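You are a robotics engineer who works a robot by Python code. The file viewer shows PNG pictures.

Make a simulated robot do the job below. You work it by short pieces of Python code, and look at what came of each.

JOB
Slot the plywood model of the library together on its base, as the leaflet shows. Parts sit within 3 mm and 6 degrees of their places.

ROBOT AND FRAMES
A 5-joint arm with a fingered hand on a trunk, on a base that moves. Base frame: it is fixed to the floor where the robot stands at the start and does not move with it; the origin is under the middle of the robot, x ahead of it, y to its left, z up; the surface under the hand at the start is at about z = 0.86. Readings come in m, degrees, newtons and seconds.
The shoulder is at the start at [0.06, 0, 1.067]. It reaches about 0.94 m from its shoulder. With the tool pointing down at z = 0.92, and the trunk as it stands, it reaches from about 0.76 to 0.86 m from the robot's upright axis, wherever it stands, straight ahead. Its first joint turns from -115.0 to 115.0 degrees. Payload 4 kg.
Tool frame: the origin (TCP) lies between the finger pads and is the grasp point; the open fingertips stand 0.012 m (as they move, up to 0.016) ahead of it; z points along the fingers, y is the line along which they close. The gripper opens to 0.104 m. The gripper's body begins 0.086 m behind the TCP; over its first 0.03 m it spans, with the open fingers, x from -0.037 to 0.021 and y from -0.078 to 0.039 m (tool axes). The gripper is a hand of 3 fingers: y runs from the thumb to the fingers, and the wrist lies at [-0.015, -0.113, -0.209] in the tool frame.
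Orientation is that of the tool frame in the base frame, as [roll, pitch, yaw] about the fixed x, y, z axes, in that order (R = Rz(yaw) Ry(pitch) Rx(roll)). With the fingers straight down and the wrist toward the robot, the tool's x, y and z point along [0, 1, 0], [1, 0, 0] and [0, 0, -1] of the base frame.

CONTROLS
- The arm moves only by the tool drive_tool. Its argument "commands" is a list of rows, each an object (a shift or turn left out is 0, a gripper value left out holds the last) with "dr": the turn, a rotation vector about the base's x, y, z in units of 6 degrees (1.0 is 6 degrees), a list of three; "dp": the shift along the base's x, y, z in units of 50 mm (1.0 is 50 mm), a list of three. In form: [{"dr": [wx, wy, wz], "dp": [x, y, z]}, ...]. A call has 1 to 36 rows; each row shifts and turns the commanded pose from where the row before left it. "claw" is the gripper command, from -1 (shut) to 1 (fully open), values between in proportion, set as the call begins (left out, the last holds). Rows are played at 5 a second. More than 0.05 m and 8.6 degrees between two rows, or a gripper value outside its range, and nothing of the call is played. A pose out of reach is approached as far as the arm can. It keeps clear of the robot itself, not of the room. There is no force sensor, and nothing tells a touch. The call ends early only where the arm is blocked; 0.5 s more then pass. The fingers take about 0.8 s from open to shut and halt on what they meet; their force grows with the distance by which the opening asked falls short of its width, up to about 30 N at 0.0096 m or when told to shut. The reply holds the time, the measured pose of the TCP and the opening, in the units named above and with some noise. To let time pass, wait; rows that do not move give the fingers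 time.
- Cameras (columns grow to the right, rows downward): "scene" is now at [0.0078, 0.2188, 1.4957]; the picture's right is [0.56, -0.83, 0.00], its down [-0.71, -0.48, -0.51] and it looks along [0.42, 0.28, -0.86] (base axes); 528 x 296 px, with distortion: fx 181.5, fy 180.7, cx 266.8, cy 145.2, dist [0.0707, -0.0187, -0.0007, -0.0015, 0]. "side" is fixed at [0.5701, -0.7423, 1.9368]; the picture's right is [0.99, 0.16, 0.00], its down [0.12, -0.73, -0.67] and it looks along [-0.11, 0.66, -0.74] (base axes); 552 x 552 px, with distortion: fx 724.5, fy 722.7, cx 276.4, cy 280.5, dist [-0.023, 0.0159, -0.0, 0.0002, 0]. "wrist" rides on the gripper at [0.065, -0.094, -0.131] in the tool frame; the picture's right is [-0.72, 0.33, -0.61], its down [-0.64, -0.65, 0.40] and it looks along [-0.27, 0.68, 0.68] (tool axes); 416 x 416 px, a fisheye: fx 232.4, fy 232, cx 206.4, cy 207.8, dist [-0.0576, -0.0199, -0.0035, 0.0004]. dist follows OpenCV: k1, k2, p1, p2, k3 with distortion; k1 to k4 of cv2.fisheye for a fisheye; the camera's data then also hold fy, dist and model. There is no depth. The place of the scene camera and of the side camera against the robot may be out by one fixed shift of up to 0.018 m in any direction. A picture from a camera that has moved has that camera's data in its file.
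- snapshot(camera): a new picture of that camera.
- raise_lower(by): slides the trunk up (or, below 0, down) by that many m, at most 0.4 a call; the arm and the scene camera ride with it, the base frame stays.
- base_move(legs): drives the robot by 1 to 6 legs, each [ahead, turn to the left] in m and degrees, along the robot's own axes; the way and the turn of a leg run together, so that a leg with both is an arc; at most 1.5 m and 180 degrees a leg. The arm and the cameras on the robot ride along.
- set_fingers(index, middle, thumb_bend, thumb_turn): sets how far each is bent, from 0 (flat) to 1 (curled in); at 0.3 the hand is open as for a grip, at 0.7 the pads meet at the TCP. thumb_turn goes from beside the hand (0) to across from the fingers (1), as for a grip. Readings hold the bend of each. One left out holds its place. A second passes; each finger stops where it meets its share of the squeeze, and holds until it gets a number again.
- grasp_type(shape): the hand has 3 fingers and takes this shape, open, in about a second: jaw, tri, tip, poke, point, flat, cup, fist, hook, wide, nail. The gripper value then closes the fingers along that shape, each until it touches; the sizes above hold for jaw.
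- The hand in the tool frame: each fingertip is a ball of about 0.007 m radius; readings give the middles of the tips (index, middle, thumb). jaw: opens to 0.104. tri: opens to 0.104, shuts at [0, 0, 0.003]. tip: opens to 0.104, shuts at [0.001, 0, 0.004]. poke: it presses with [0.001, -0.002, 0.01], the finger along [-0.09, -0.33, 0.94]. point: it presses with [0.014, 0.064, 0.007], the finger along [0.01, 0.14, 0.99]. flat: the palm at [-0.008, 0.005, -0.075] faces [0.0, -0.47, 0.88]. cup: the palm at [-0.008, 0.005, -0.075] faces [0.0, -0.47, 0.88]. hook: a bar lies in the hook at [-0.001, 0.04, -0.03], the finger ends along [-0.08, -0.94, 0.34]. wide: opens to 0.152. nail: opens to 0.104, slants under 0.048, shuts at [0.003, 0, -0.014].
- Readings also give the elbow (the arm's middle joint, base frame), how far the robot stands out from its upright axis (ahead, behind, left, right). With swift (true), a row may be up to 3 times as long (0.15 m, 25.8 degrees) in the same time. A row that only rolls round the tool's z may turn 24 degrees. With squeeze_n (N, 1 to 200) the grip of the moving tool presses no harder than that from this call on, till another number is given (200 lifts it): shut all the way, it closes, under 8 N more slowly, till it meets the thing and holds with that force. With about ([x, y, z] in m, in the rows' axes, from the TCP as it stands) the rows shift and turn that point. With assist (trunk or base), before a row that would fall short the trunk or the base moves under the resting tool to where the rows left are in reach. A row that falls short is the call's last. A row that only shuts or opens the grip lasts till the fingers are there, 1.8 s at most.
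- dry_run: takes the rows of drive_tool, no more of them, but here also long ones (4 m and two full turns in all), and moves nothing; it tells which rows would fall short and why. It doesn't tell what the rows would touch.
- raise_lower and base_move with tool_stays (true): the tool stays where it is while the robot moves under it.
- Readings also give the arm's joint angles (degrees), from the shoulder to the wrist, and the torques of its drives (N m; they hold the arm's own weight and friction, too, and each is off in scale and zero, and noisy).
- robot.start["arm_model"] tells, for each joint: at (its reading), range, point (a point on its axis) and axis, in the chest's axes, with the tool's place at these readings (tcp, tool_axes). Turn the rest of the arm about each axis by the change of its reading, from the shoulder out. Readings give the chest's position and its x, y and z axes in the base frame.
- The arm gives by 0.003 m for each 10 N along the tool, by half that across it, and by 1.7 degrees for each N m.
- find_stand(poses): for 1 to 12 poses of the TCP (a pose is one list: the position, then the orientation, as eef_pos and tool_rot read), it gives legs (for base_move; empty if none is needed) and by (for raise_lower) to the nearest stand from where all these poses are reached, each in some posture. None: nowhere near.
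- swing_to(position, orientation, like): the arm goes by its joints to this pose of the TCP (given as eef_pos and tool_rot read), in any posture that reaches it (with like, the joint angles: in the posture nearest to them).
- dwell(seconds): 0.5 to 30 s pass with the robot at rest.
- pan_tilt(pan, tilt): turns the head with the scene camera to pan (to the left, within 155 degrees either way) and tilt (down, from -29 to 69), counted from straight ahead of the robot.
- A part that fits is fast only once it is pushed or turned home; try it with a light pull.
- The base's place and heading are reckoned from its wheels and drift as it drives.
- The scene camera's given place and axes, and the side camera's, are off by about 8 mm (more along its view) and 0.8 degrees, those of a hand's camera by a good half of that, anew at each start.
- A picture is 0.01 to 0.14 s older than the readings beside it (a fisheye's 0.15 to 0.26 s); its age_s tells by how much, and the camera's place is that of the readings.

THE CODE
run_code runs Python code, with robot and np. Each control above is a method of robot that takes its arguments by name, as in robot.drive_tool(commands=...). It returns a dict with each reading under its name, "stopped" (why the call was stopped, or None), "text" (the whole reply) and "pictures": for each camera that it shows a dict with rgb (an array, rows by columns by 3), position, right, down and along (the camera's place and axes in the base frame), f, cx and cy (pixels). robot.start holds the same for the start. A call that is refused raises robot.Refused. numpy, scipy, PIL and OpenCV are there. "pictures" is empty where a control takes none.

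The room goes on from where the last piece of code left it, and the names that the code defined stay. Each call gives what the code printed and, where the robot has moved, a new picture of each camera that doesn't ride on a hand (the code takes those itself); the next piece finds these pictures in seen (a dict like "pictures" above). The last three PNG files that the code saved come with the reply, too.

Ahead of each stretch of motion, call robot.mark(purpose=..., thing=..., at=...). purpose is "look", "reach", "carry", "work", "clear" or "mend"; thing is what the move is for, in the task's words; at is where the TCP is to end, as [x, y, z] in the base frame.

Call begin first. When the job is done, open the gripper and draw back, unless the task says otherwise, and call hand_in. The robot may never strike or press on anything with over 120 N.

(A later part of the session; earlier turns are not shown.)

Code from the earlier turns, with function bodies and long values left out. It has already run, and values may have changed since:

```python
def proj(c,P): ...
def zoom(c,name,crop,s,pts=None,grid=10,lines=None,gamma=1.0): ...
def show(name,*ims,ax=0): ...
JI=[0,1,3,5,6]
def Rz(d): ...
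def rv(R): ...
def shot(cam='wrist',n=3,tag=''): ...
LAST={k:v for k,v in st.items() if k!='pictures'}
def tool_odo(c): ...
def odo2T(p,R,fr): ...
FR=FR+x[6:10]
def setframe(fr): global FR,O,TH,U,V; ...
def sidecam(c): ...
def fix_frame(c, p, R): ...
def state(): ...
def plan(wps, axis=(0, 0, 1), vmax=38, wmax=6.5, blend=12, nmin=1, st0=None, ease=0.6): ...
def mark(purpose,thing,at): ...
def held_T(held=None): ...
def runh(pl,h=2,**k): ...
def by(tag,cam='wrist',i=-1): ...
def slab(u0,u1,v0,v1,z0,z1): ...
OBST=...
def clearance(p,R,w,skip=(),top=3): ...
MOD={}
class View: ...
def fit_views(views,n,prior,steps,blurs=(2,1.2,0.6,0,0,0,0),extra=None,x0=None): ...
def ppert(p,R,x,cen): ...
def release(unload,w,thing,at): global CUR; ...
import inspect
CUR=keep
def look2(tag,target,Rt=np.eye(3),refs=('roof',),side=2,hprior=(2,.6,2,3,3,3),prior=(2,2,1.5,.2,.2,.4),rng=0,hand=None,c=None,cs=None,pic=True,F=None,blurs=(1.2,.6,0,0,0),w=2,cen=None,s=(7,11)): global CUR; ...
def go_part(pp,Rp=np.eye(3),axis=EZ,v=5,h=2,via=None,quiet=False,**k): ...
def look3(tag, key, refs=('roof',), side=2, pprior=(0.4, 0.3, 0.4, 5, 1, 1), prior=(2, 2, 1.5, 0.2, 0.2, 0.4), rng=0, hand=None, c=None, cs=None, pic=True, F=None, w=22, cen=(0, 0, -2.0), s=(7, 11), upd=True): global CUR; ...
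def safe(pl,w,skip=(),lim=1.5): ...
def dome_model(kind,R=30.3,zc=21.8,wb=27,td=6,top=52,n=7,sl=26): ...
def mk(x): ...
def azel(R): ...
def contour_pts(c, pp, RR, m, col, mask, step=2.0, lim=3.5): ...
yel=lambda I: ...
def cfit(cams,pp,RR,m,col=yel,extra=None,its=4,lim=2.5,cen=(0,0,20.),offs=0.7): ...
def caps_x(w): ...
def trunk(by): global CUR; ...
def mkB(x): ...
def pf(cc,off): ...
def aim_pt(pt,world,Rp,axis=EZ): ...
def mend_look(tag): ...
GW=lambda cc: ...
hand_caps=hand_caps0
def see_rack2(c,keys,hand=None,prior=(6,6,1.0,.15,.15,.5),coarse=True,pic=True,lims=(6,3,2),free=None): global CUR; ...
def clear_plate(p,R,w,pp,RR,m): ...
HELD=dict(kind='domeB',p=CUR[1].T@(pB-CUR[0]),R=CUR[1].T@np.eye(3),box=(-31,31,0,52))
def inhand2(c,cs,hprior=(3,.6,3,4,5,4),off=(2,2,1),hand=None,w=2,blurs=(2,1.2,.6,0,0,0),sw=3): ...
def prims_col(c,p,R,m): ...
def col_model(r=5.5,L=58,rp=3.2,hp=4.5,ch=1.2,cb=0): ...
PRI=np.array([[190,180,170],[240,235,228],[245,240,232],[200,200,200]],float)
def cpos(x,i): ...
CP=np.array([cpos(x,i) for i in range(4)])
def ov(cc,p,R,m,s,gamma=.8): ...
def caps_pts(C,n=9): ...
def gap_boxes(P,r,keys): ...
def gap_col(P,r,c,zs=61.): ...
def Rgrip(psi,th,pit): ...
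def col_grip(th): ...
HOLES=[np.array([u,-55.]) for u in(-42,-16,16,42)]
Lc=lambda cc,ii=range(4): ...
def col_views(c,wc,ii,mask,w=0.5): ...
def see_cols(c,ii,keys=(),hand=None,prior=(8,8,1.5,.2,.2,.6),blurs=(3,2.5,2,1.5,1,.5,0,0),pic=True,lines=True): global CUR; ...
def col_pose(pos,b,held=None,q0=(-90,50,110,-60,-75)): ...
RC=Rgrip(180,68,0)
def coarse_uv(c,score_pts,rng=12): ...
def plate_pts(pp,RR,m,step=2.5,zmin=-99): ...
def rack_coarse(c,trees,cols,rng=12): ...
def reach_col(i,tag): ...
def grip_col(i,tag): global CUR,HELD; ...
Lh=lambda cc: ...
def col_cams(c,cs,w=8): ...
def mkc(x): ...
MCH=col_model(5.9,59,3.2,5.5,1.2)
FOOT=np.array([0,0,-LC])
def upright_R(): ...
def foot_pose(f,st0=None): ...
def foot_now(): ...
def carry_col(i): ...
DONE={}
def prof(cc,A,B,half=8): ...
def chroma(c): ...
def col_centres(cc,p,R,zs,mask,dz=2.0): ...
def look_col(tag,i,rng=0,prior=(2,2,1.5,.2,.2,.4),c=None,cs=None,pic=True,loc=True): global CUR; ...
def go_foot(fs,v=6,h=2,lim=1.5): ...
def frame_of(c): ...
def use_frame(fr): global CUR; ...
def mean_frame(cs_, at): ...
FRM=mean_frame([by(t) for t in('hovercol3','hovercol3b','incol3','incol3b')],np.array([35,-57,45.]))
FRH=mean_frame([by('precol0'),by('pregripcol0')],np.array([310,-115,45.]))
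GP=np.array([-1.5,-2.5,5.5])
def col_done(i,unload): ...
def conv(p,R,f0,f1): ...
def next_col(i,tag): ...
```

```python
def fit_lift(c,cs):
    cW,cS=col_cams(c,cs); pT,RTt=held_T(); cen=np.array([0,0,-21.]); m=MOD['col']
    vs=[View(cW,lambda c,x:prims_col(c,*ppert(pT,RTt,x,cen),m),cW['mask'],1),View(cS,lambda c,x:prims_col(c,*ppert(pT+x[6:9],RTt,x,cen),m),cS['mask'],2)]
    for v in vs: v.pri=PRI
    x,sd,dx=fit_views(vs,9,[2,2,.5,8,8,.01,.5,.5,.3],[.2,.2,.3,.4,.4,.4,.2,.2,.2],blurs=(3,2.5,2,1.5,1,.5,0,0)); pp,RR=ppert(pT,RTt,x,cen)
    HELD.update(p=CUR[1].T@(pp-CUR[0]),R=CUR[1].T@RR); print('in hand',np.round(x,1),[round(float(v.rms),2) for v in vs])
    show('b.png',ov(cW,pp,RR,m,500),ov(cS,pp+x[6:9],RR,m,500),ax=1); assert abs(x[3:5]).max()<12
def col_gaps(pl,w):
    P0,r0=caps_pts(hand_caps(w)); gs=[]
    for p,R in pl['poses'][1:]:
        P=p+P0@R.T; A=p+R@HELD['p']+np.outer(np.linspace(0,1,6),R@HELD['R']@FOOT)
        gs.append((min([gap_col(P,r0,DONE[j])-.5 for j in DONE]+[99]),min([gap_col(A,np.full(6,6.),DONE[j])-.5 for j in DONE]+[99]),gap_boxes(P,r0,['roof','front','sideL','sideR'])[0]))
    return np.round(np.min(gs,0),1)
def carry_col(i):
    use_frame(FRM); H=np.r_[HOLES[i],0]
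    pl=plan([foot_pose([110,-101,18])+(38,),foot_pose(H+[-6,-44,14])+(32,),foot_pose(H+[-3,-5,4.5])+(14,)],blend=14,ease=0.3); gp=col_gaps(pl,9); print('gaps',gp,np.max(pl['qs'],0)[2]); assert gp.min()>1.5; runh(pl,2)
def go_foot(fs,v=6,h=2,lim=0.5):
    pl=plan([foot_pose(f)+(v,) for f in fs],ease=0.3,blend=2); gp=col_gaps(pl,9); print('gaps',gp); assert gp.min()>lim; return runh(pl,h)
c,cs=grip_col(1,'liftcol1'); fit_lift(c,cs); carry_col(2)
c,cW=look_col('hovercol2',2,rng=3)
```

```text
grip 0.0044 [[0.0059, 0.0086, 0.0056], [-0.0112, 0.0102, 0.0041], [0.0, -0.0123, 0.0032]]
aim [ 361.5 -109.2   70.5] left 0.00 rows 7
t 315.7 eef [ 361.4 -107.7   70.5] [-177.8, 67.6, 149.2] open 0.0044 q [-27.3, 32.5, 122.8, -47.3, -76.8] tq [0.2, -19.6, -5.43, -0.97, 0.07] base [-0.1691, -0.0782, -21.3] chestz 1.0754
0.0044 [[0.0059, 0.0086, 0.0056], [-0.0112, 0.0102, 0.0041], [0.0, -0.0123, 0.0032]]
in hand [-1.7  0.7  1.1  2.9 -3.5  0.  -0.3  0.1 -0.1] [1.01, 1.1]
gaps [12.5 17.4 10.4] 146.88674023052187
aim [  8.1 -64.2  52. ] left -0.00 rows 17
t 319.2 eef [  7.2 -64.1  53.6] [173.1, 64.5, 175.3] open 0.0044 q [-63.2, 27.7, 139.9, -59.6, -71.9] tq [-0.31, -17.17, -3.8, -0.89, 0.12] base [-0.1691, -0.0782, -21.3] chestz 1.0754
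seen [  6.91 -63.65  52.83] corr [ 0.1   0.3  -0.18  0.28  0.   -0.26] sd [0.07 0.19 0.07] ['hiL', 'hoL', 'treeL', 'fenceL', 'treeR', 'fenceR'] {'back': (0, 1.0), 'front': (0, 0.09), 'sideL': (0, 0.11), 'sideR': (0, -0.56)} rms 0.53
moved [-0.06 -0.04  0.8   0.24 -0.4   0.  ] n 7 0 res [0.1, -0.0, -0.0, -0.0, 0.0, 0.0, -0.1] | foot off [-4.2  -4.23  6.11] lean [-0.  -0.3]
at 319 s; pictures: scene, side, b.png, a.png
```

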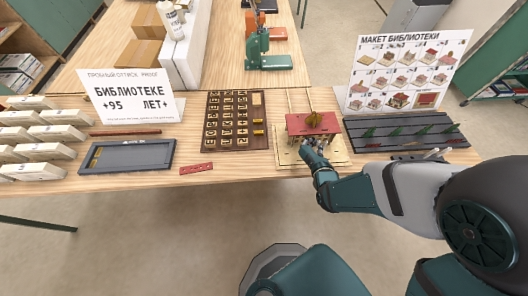

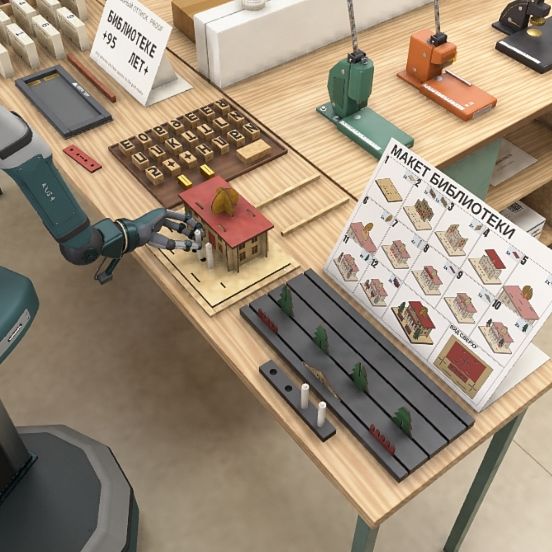

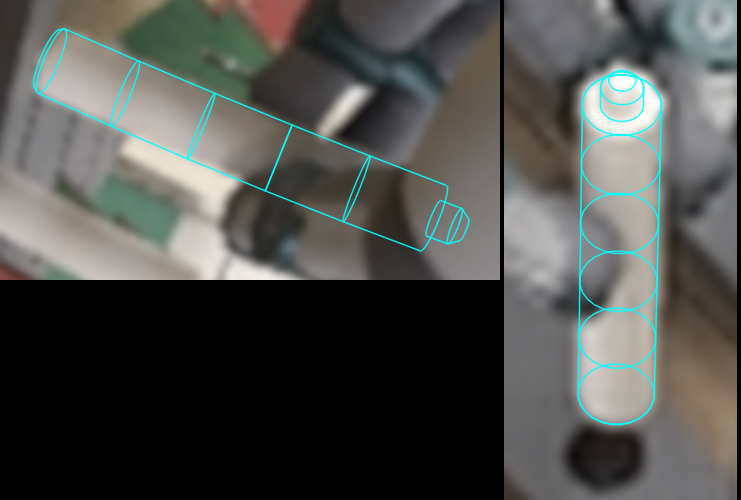

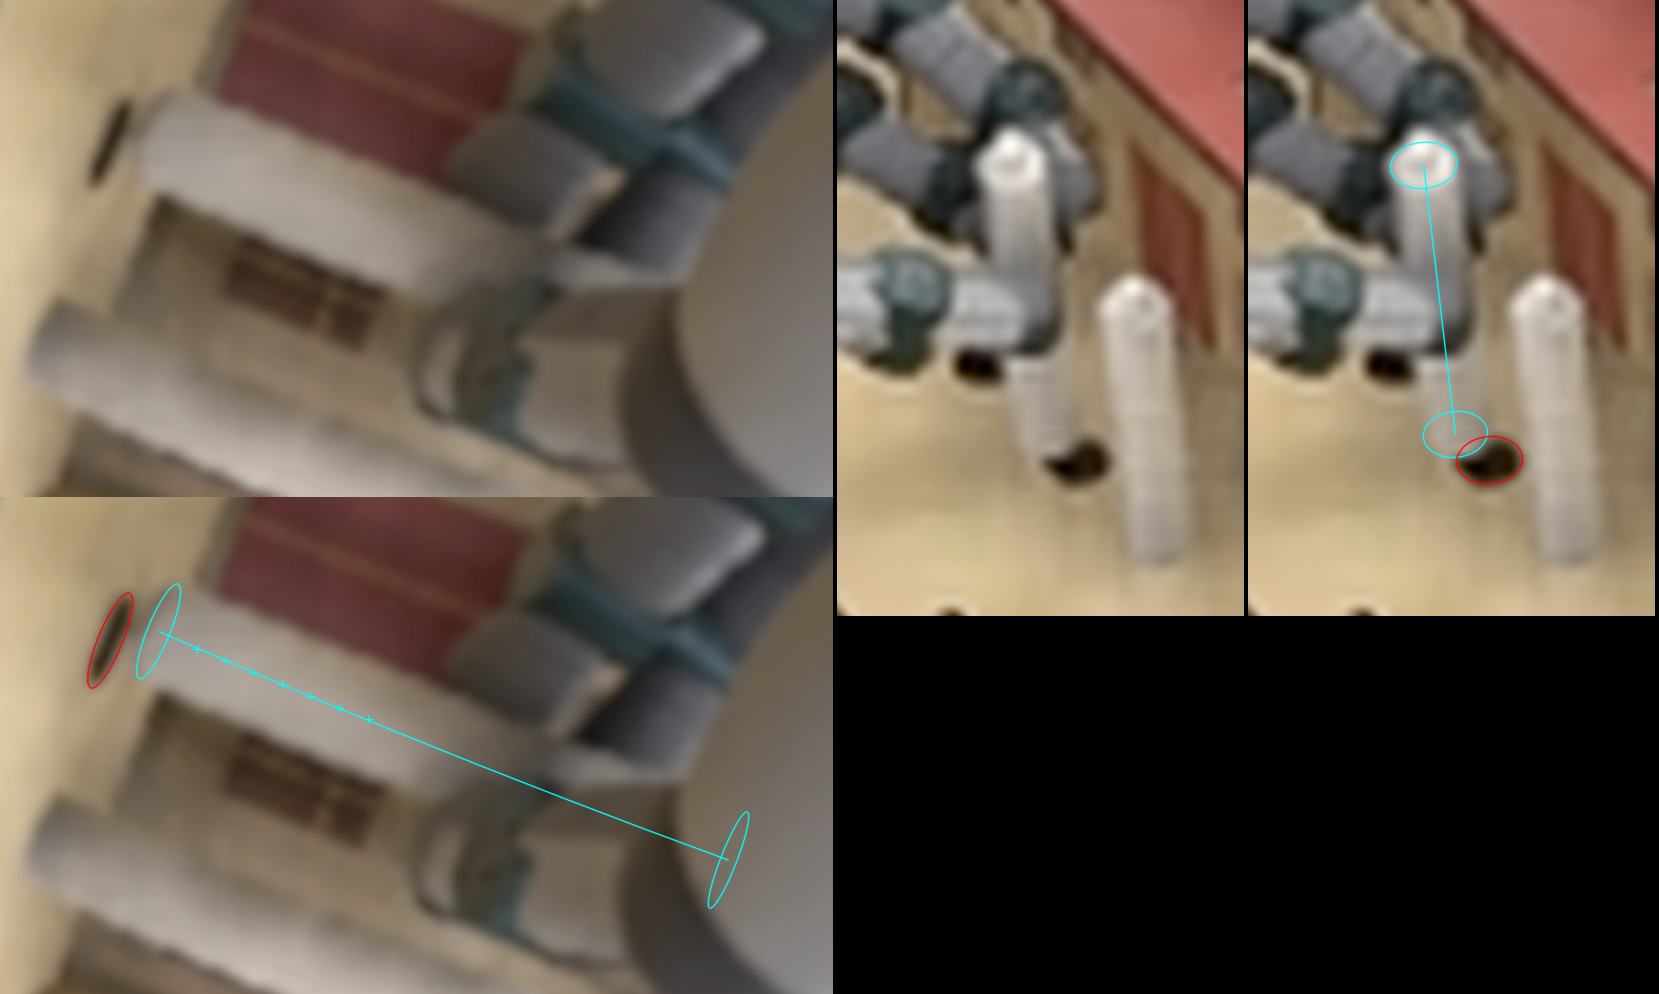

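```python
H=np.r_[HOLES[2],0]; go_foot([H+[0,0,1.8]],v=5)
c,cW=look_col('hovercol2b',2); print(LAST['fingertips'])
```

```text
gaps [ 7.6 14.   7.6]
aim [ 11.1 -59.1  48.5] left 0.00 rows 4
t 320.1 eef [ 11.  -58.9  48.5] [173.9, 64.4, 175.6] open 0.0043 q [-62.7, 28.7, 138.8, -59.2, -71.9] tq [-0.21, -16.38, -3.77, -0.92, 0.03] base [-0.1691, -0.0782, -21.3] chestz 1.0754
seen [ 10.78 -59.3   48.74] corr [ 0.12 -0.88  0.45  0.06  0.15 -0.03] sd [0.07 0.17 0.07] ['hiL', 'hoL', 'treeL', 'fenceL', 'treeR', 'fenceR'] {'back': (0, 1.0), 'front': (0, 0.09), 'sideL': (0, 0.11), 'sideR': (0, -0.56)} rms 0.47
moved [-0.07 -0.04  0.53  0.41 -0.7  -0.  ] n 6 0 res [0.3, -0.1, -0.2, 0.0, 0.0, -0.0] | foot off [ 0.24 -0.5   2.5 ] lean [-0.8  0.4]
[[0.0059, 0.0086, 0.0056], [-0.0112, 0.0102, 0.0041], [-0.0011, -0.0112, 0.003]]
at 320 s; pictures: scene, side, a.png
```

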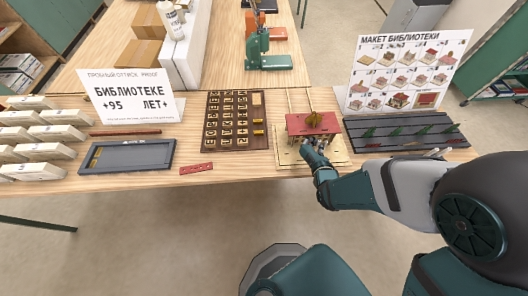

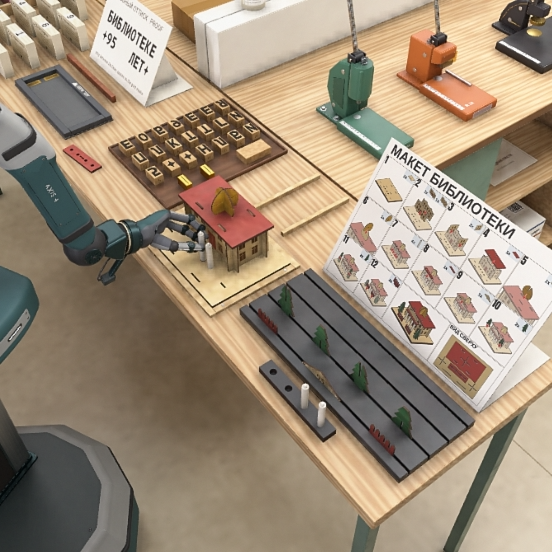

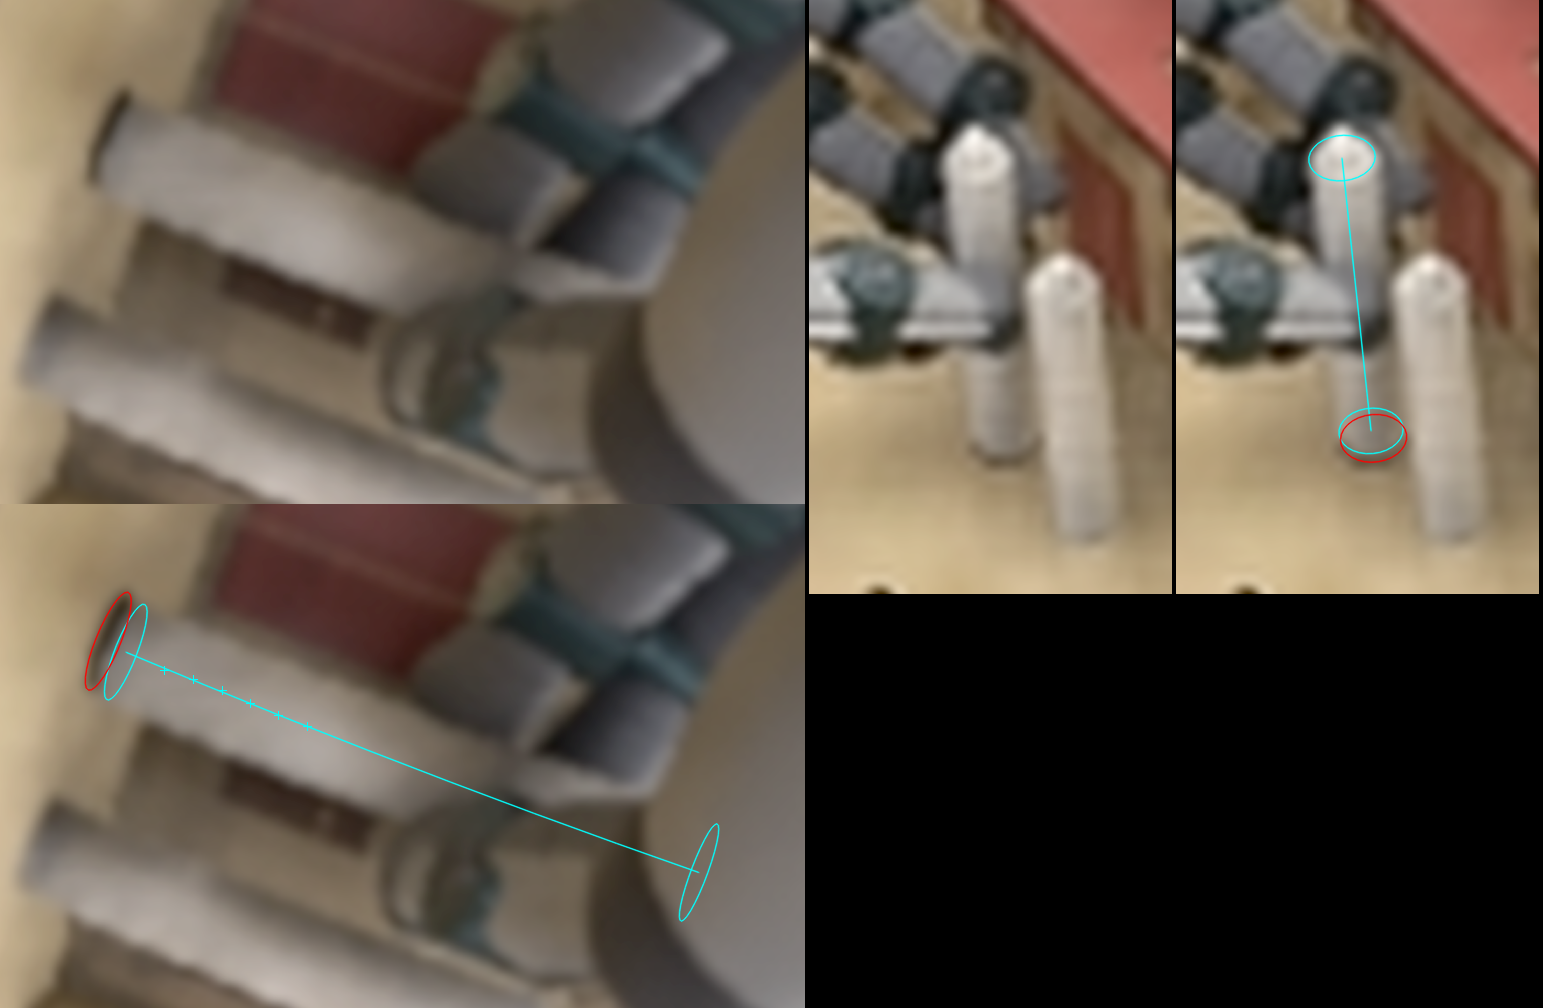

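```python
def tq(r=None): r=r or LAST; return np.array([r['joint torques'][i] for i in JI])
def insert_col(i,tag):
    H=np.r_[HOLES[i],0]; mark('work','column',foot_pose(H-[0,0,8])[0]); t0=tq()
    go_foot([H+[0,0,1.0],H+[0,0,-4.5]],v=3); c,cW=look_col(tag,i); f=foot_now()-H; d=tq()-t0; print('torque change',np.round(d,2))
    if f[2]<-3.2 and d[3]<0.6 and np.hypot(*f[:2])<1.6:
        z0=CUR[0][2]; runh(plan([(CUR[0]+[0,0,-11-f[2]],None,3.5)],ease=0),2); c,cW=look_col(tag+'b',i); print('torque change',np.round(tq()-t0,2)); return z0-11-f[2]
zc=insert_col(2,'incol2'); print(zc,CUR[0][2])
```

```text
gaps [ 7.6 14.   7.8]
aim [ 11.1 -59.1  41.8] left -0.00 rows 5
t 321.2 eef [ 11.5 -59.4  40.6] [171.4, 64.1, 172.8] open 0.0043 q [-62.6, 30.3, 138.6, -61.2, -70.9] tq [-0.23, -17.67, -3.49, -0.82, 0.08] base [-0.1691, -0.0782, -21.3] chestz 1.0754
seen [ 11.59 -59.15  41.12] corr [-0.33 -0.08  0.62  0.12  0.06 -0.06] sd [0.08 0.16 0.07] ['hiL', 'hoL', 'treeL', 'fenceL', 'treeR', 'fenceR'] {'back': (0, 1.0), 'front': (0, 0.09), 'sideL': (0, 0.11), 'sideR': (0, -0.56)} rms 0.71
moved [-0.14 -0.08  0.    0.05 -0.09  0.  ] n 6 0 res [0.2, -0.0, -0.2, -0.0, -0.0, 0.0] | foot off [ 0.33  0.13 -5.15] lean [-0.  -0.2]
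torque change [-0.02 -1.29  0.28  0.1   0.05]
aim [ 11.6 -59.2  35.3] left -0.00 rows 4
t 322.1 eef [ 12.  -60.4  37.8] [170.9, 64.2, 172.3] open 0.0043 q [-62.6, 31.2, 138.4, -62.0, -70.9] tq [0.08, -14.7, -1.17, 0.1, 0.24] base [-0.1691, -0.0782, -21.3] chestz 1.0755
seen [ 11.4  -59.19  37.76] corr [-0.1   1.16 -0.36  0.19  0.02  0.14] sd [0.07 0.19 0.08] ['hoL', 'treeL', 'fenceL', 'treeR', 'fenceR'] {'back': (0, 1.0), 'front': (0, 0.09), 'sideL': (0, 0.11), 'sideR': (0, -0.56)} rms 0.94
moved [-0.15 -0.09  0.    0.48 -0.81  0.  ] n 5 0 res [0.2, -0.0, -0.1, -0.0, -0.1] | foot off [ 0.72  0.19 -8.48] lean [-0.9 -0.3]
torque change [0.29 1.68 2.6  1.02 0.21]
35.26687795975099 37.76367194089577
at 322 s; pictures: scene, side, a.png
```

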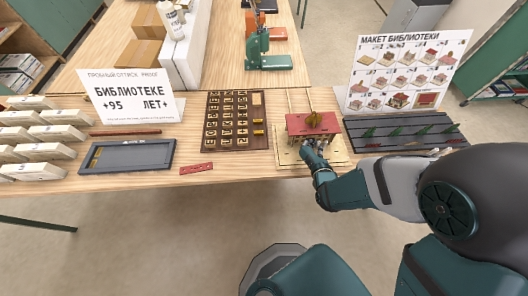

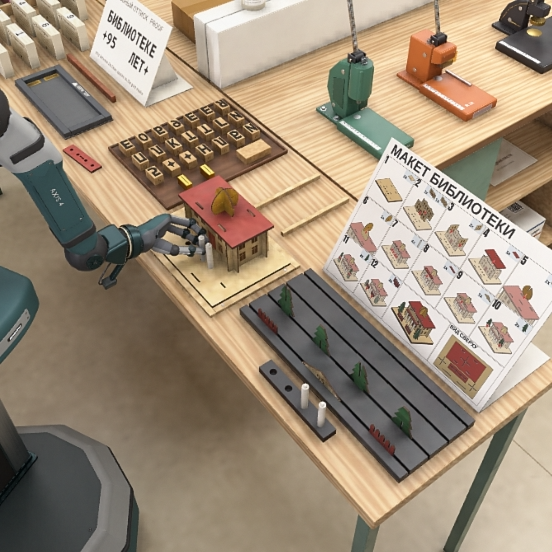

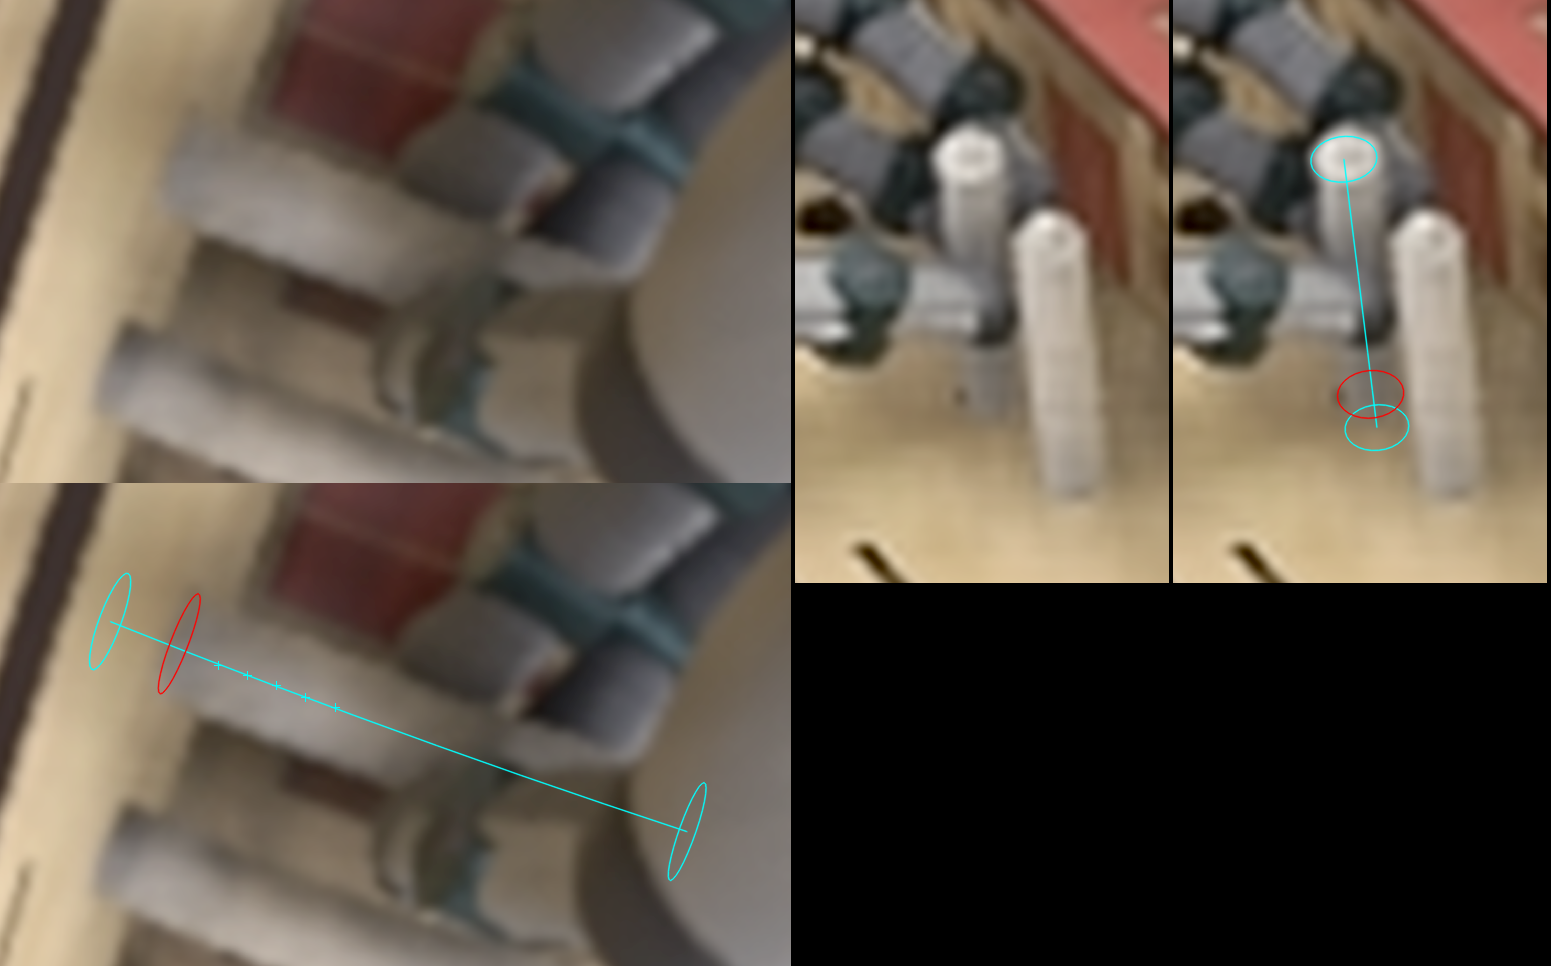

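```python
s=inspect.getsource(next_col).replace('-101,back[2]+6','-95,back[2]+4').replace('[95,-103,58.]','[95,-100,56.]'); exec(s)
FRM=mean_frame([by(t) for t in('hovercol2','hovercol2b','incol2','incol2b')],np.array([10,-57,45.])); FRH=mean_frame([by('pregripcol1'),by('pregripcol0')],np.array([350,-115,45.]))
col_done(2,2.3); next_col(2,'pregripcol2')
```

```text
[(5.5, 16.6), (10.6, 23.7), (15.5, 32.7), (10.6, 37.9), (10.0, 36.6), (13.5, 35.7), (20.1, 35.9), (44.5, 38.7), (71.3, 54.8), (93.4, 74.3), (120.9, 91.7), (151.3, 116.2)] 145.0116880303173
clear [(15.6, 'pedi', 5), (17.5, 'pedi', 5)] left 0.00 rows 18
aim [ 405.5 -109.    41.2] left 0.00 rows 20
t 327.7 eef [ 405.9 -108.    43.4] [-178.5, 67.7, 145.5] open 0.0221 q [-24.2, 39.5, 116.0, -47.5, -76.5] tq [-0.46, -22.54, -5.18, -0.89, 0.07] base [-0.1691, -0.0782, -21.3] chestz 1.0754
tool [ 406.77 -105.96   41.69] corr [ 1.62  1.5  -0.59] [-0.21  0.03  0.34] sd [0.12 0.1  0.14] [1.0, 1.46, 1.27, 0.57]
column axis in the tool [-0.32 -5.31  4.01] wanted [-1.5 -2.5  5.5]
at 328 s; pictures: scene, side, a.png
```

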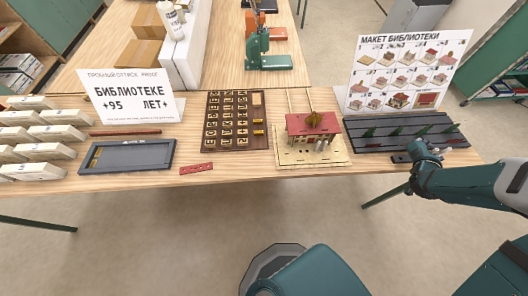

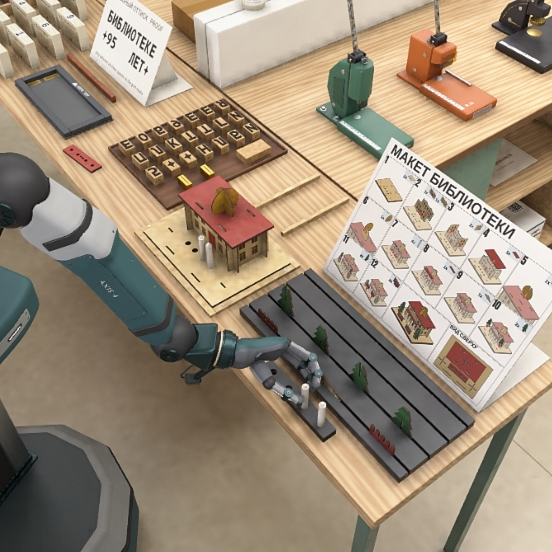

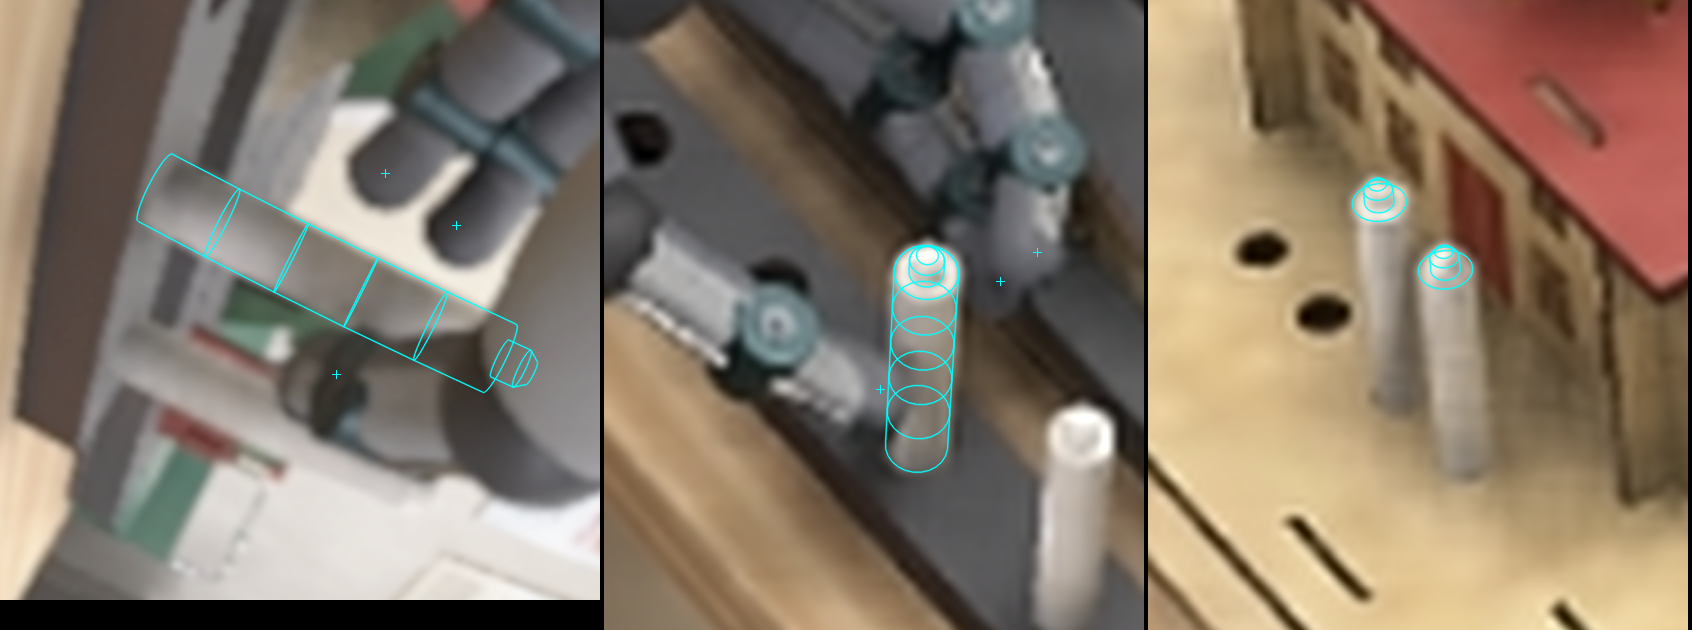

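```python
c=by('pregripcol2'); c['pose']=(np.array([405.8,-108.0,41.5]),c['pose'][1]); fix_frame(c,*c['pose']); CUR=[c['pose'][0].copy(),c['pose'][1].copy()]
s=inspect.getsource(carry_col).replace('[110,-101,18]','[110,-97,18]').replace('H+[-6,-44,14]','H+[-6,-37,13]'); exec(s)
c,cs=grip_col(2,'liftcol2'); fit_lift(c,cs); carry_col(1)
c,cW=look_col('hovercol1',1,rng=3)
```

```text
grip 0.0072 [[0.0056, 0.0101, 0.0039], [-0.0103, 0.0102, 0.0036], [0.0001, -0.0112, 0.0033]]
aim [ 405.5 -109.1   71.5] left 0.00 rows 7
t 330.4 eef [ 405.  -110.2   71.9] [-178.7, 67.7, 145.3] open 0.0069 q [-24.1, 35.1, 117.0, -44.1, -76.5] tq [0.18, -20.67, -5.77, -0.99, 0.05] base [-0.1691, -0.0782, -21.3] chestz 1.0754
0.0069 [[0.0056, 0.0101, 0.0039], [-0.0118, 0.01, 0.0036], [0.0001, -0.0112, 0.0033]]
in hand [-2.2 -0.7 -0.1  3.9 -5.1  0.  -0.1  0.2  0.2] [0.98, 0.97]
gaps [15.8 23.4  9. ] 146.2934270507326
aim [-22.3 -63.6  54.3] left -0.00 rows 19
t 334.5 eef [-21.4 -64.3  54.5] [170.0, 63.6, 175.1] open 0.0067 q [-66.2, 27.3, 140.5, -60.1, -70.1] tq [0.13, -15.62, -4.0, -0.91, 0.09] base [-0.1691, -0.0782, -21.3] chestz 1.0754
seen [-21.49 -65.73  54.08] corr [ 0.24 -0.74  0.07  0.16  0.16  0.22] sd [0.07 0.21 0.07] ['hoL', 'treeL', 'fenceL', 'treeR', 'fenceR'] {'back': (0, 1.0), 'front': (0, 0.09), 'sideL': (0, 0.11), 'sideR': (0, -0.56)} rms 0.38
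moved [0.07 0.09 0.48 0.07 0.75 0.  ] n 8 3 res [-0.1, -0.0, 0.0, 0.1, 0.1, 0.0, -0.0, -0.0, 0.0, -0.1, 0.1] | foot off [-2.62 -6.34  4.81] lean [ 0.6 -0.9]
at 335 s; pictures: scene, side, b.png, a.png
```

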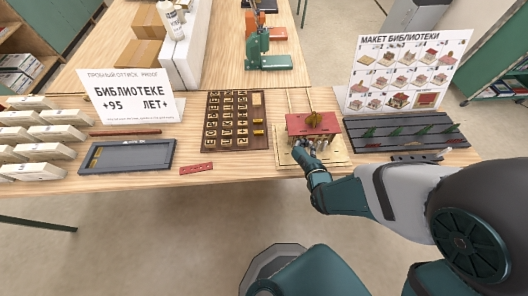

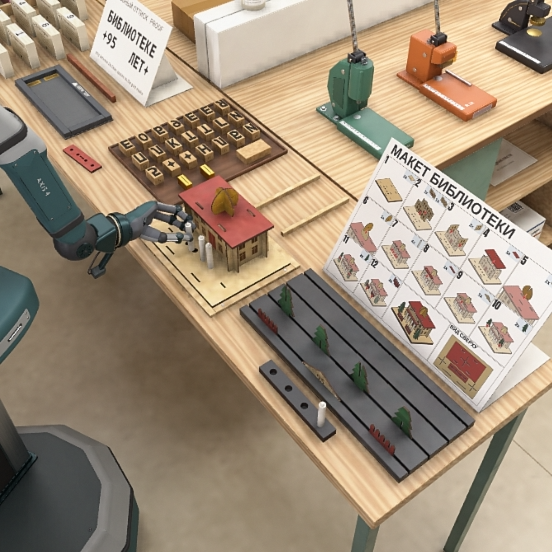

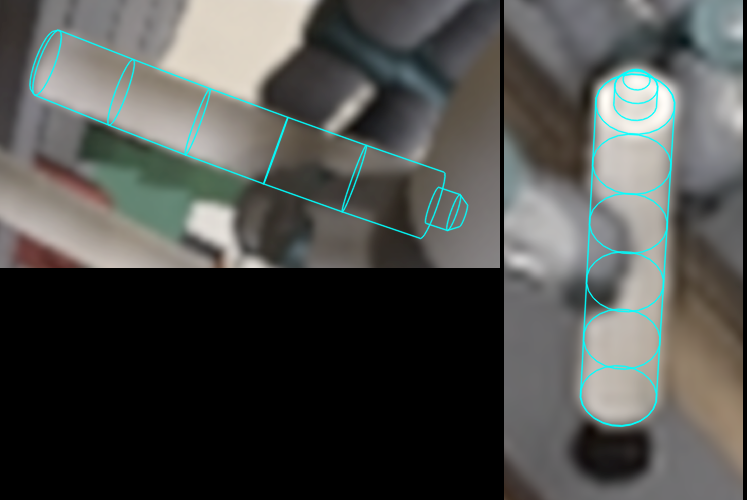

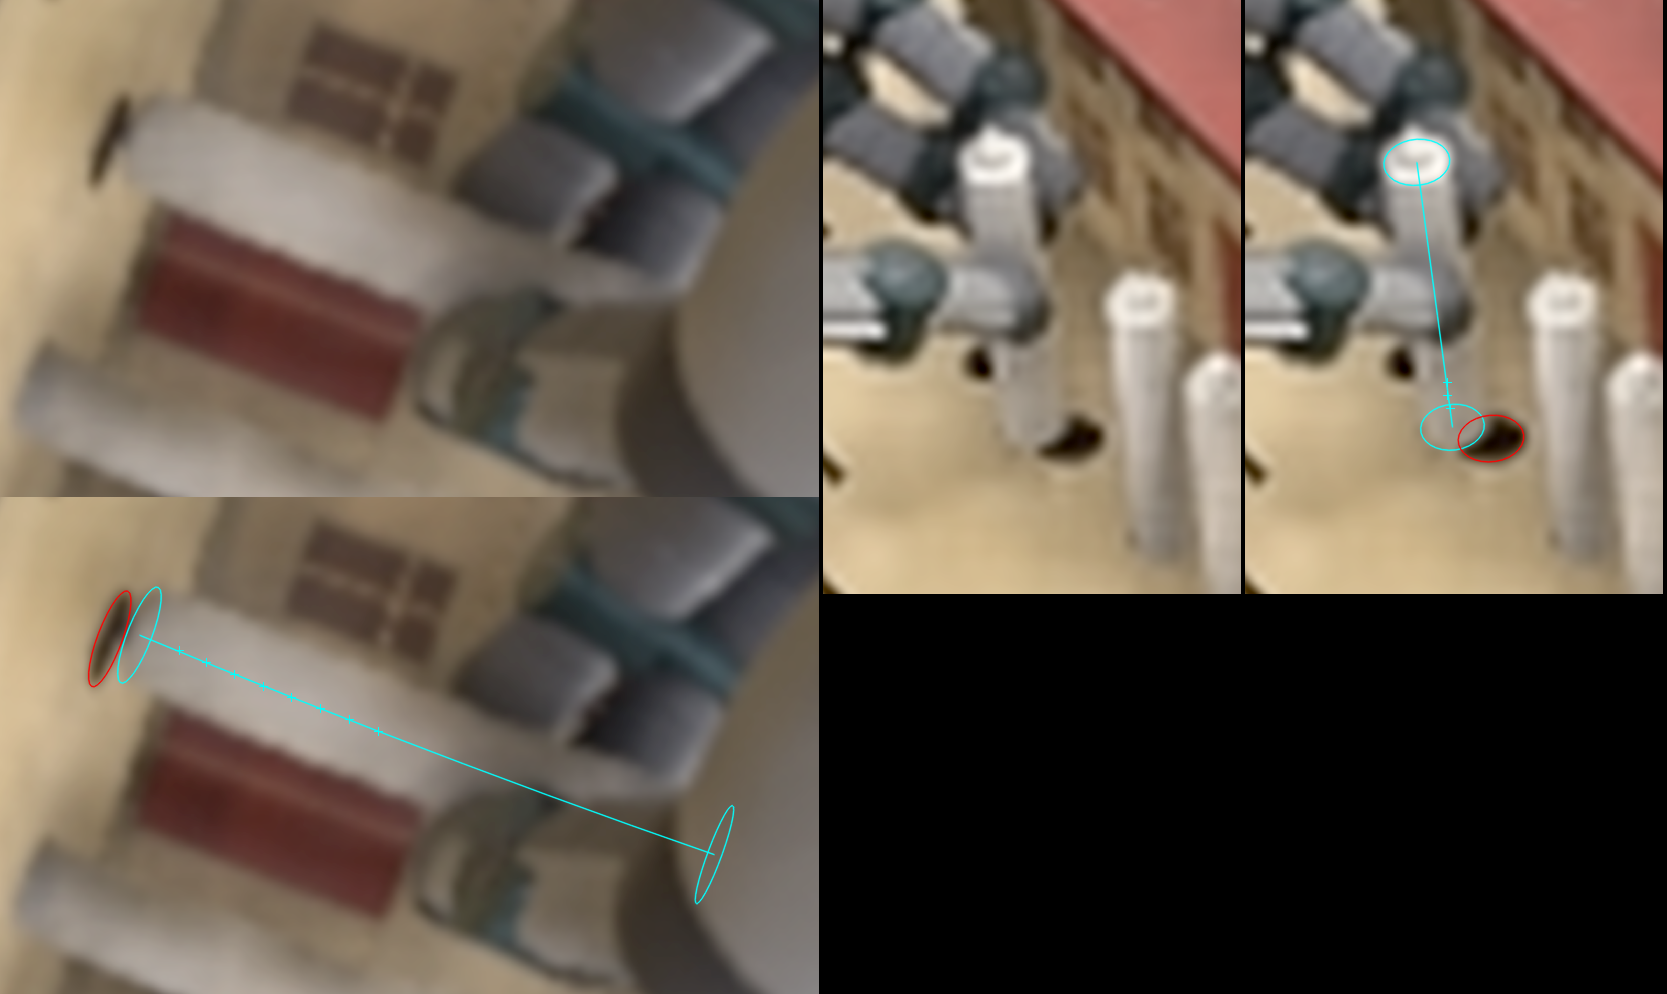

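```python
H=np.r_[HOLES[1],0]; mark('carry','column',foot_pose(H)[0]); go_foot([H+[0,0,1.8]],v=5); c,cW=look_col('hovercol1b',1)
```

```text
gaps [11.1 20.   6.8]
aim [-19.4 -58.6  51.1] left -0.00 rows 4
t 335.4 eef [-20.2 -59.1  50.9] [172.3, 63.3, 177.2] open 0.0067 q [-66.1, 27.9, 138.9, -58.3, -70.5] tq [0.13, -17.49, -3.54, -0.83, 0.13] base [-0.1691, -0.0782, -21.3] chestz 1.0754
seen [-20.06 -57.88  50.98] corr [-0.22  0.71  0.07  0.25  0.13  0.09] sd [0.06 0.18 0.07] ['hoL', 'treeL', 'fenceL', 'treeR', 'fenceR'] {'back': (0, 1.0), 'front': (0, 0.09), 'sideL': (0, 0.11), 'sideR': (0, -0.56)} rms 0.34
moved [ 0.11  0.07  0.61 -0.17  0.29  0.  ] n 8 0 res [-0.2, -0.0, 0.1, 0.1, 0.0, 0.0, -0.0, -0.0] | foot off [-0.94  0.86  2.29] lean [ 0.5 -0.1]
at 335 s; pictures: scene, side, a.png
```

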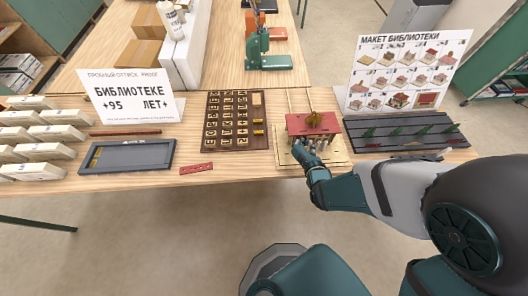

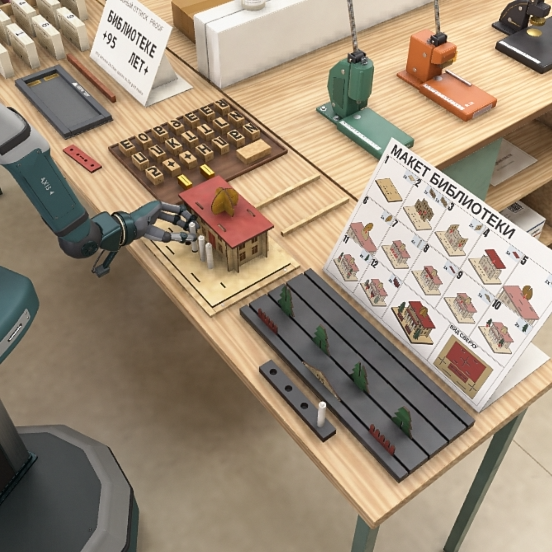

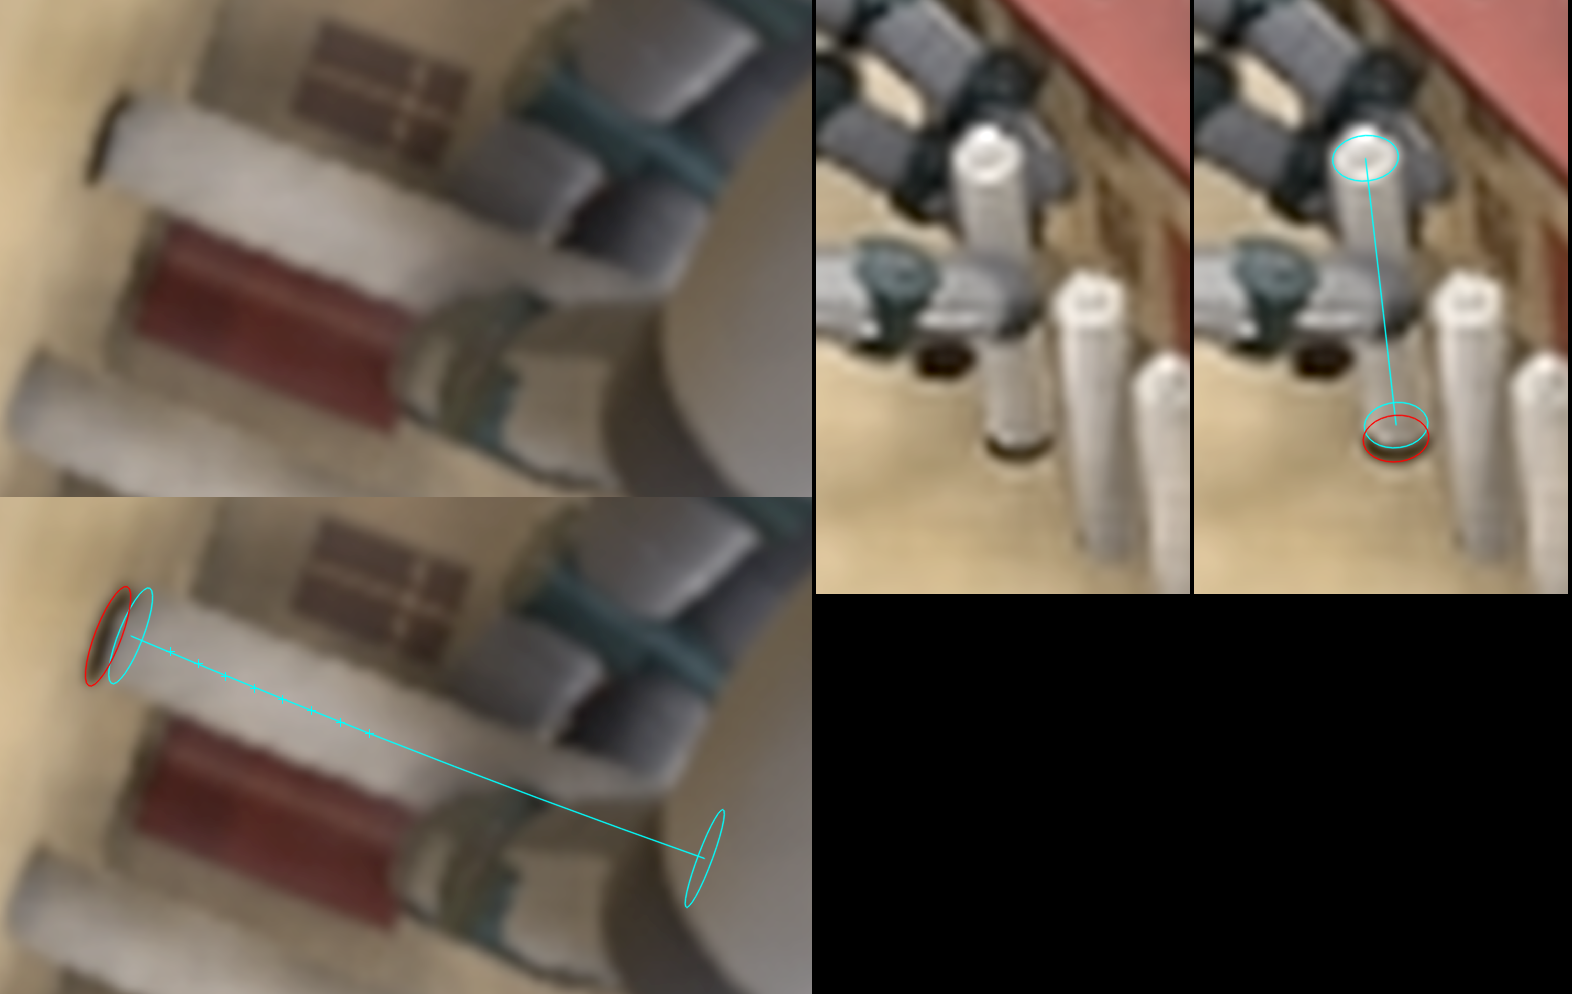

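```python
zc=insert_col(1,'incol1'); print(zc)
```

```text
gaps [11.2 20.   8.1]
aim [-19.5 -58.6  44.2] left 0.00 rows 5
t 336.5 eef [-19.5 -57.9  44.2] [173.0, 63.7, 177.9] open 0.0067 q [-66.0, 29.2, 138.8, -59.5, -71.0] tq [0.09, -16.49, -3.98, -0.95, 0.08] base [-0.1691, -0.0782, -21.3] chestz 1.0754
seen [-19.41 -58.59  44.59] corr [ 0.6   0.1   0.79  0.16  0.15 -0.21] sd [0.12 0.22 0.09] ['treeL', 'treeR', 'fenceR'] {'back': (0, 1.0), 'front': (0, 0.09), 'sideL': (0, 0.11), 'sideR': (0, -0.56)} rms 0.37
moved [ 0.13  0.08  0.   -0.13  0.21  0.  ] n 6 0 res [-0.1, 0.0, 0.1, 0.0, 0.1, -0.0] | foot off [ 0.05  0.08 -4.07] lean [ 0.2 -0.1]
torque change [-0.04  1.   -0.44 -0.12 -0.05]
aim [-19.4 -58.6  37.7] left -0.00 rows 4
t 337.4 eef [-18.9 -57.5  39.7] [172.7, 63.9, 177.6] open 0.0064 q [-66.0, 30.3, 138.5, -60.4, -71.0] tq [-0.16, -13.47, -0.94, 0.35, 0.35] base [-0.1691, -0.0782, -21.3] chestz 1.0755
seen [-19.5  -57.87  39.47] corr [-0.36 -0.11 -0.04  0.1   0.13 -0.24] sd [0.11 0.18 0.08] ['treeL', 'treeR', 'fenceR'] {'back': (0, 1.0), 'front': (0, 0.09), 'sideL': (0, 0.11), 'sideR': (0, -0.56)} rms 0.28
moved [ 0.15  0.09  0.   -0.04  0.07  0.  ] n 5 0 res [-0.2, 0.0, 0.1, 0.1, -0.0] | foot off [ 0.14  0.88 -9.19] lean [ 0.3 -0.2]
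torque change [-0.29  4.02  2.6   1.18  0.22]
37.6681191663782
at 337 s; pictures: scene, side, a.png
```

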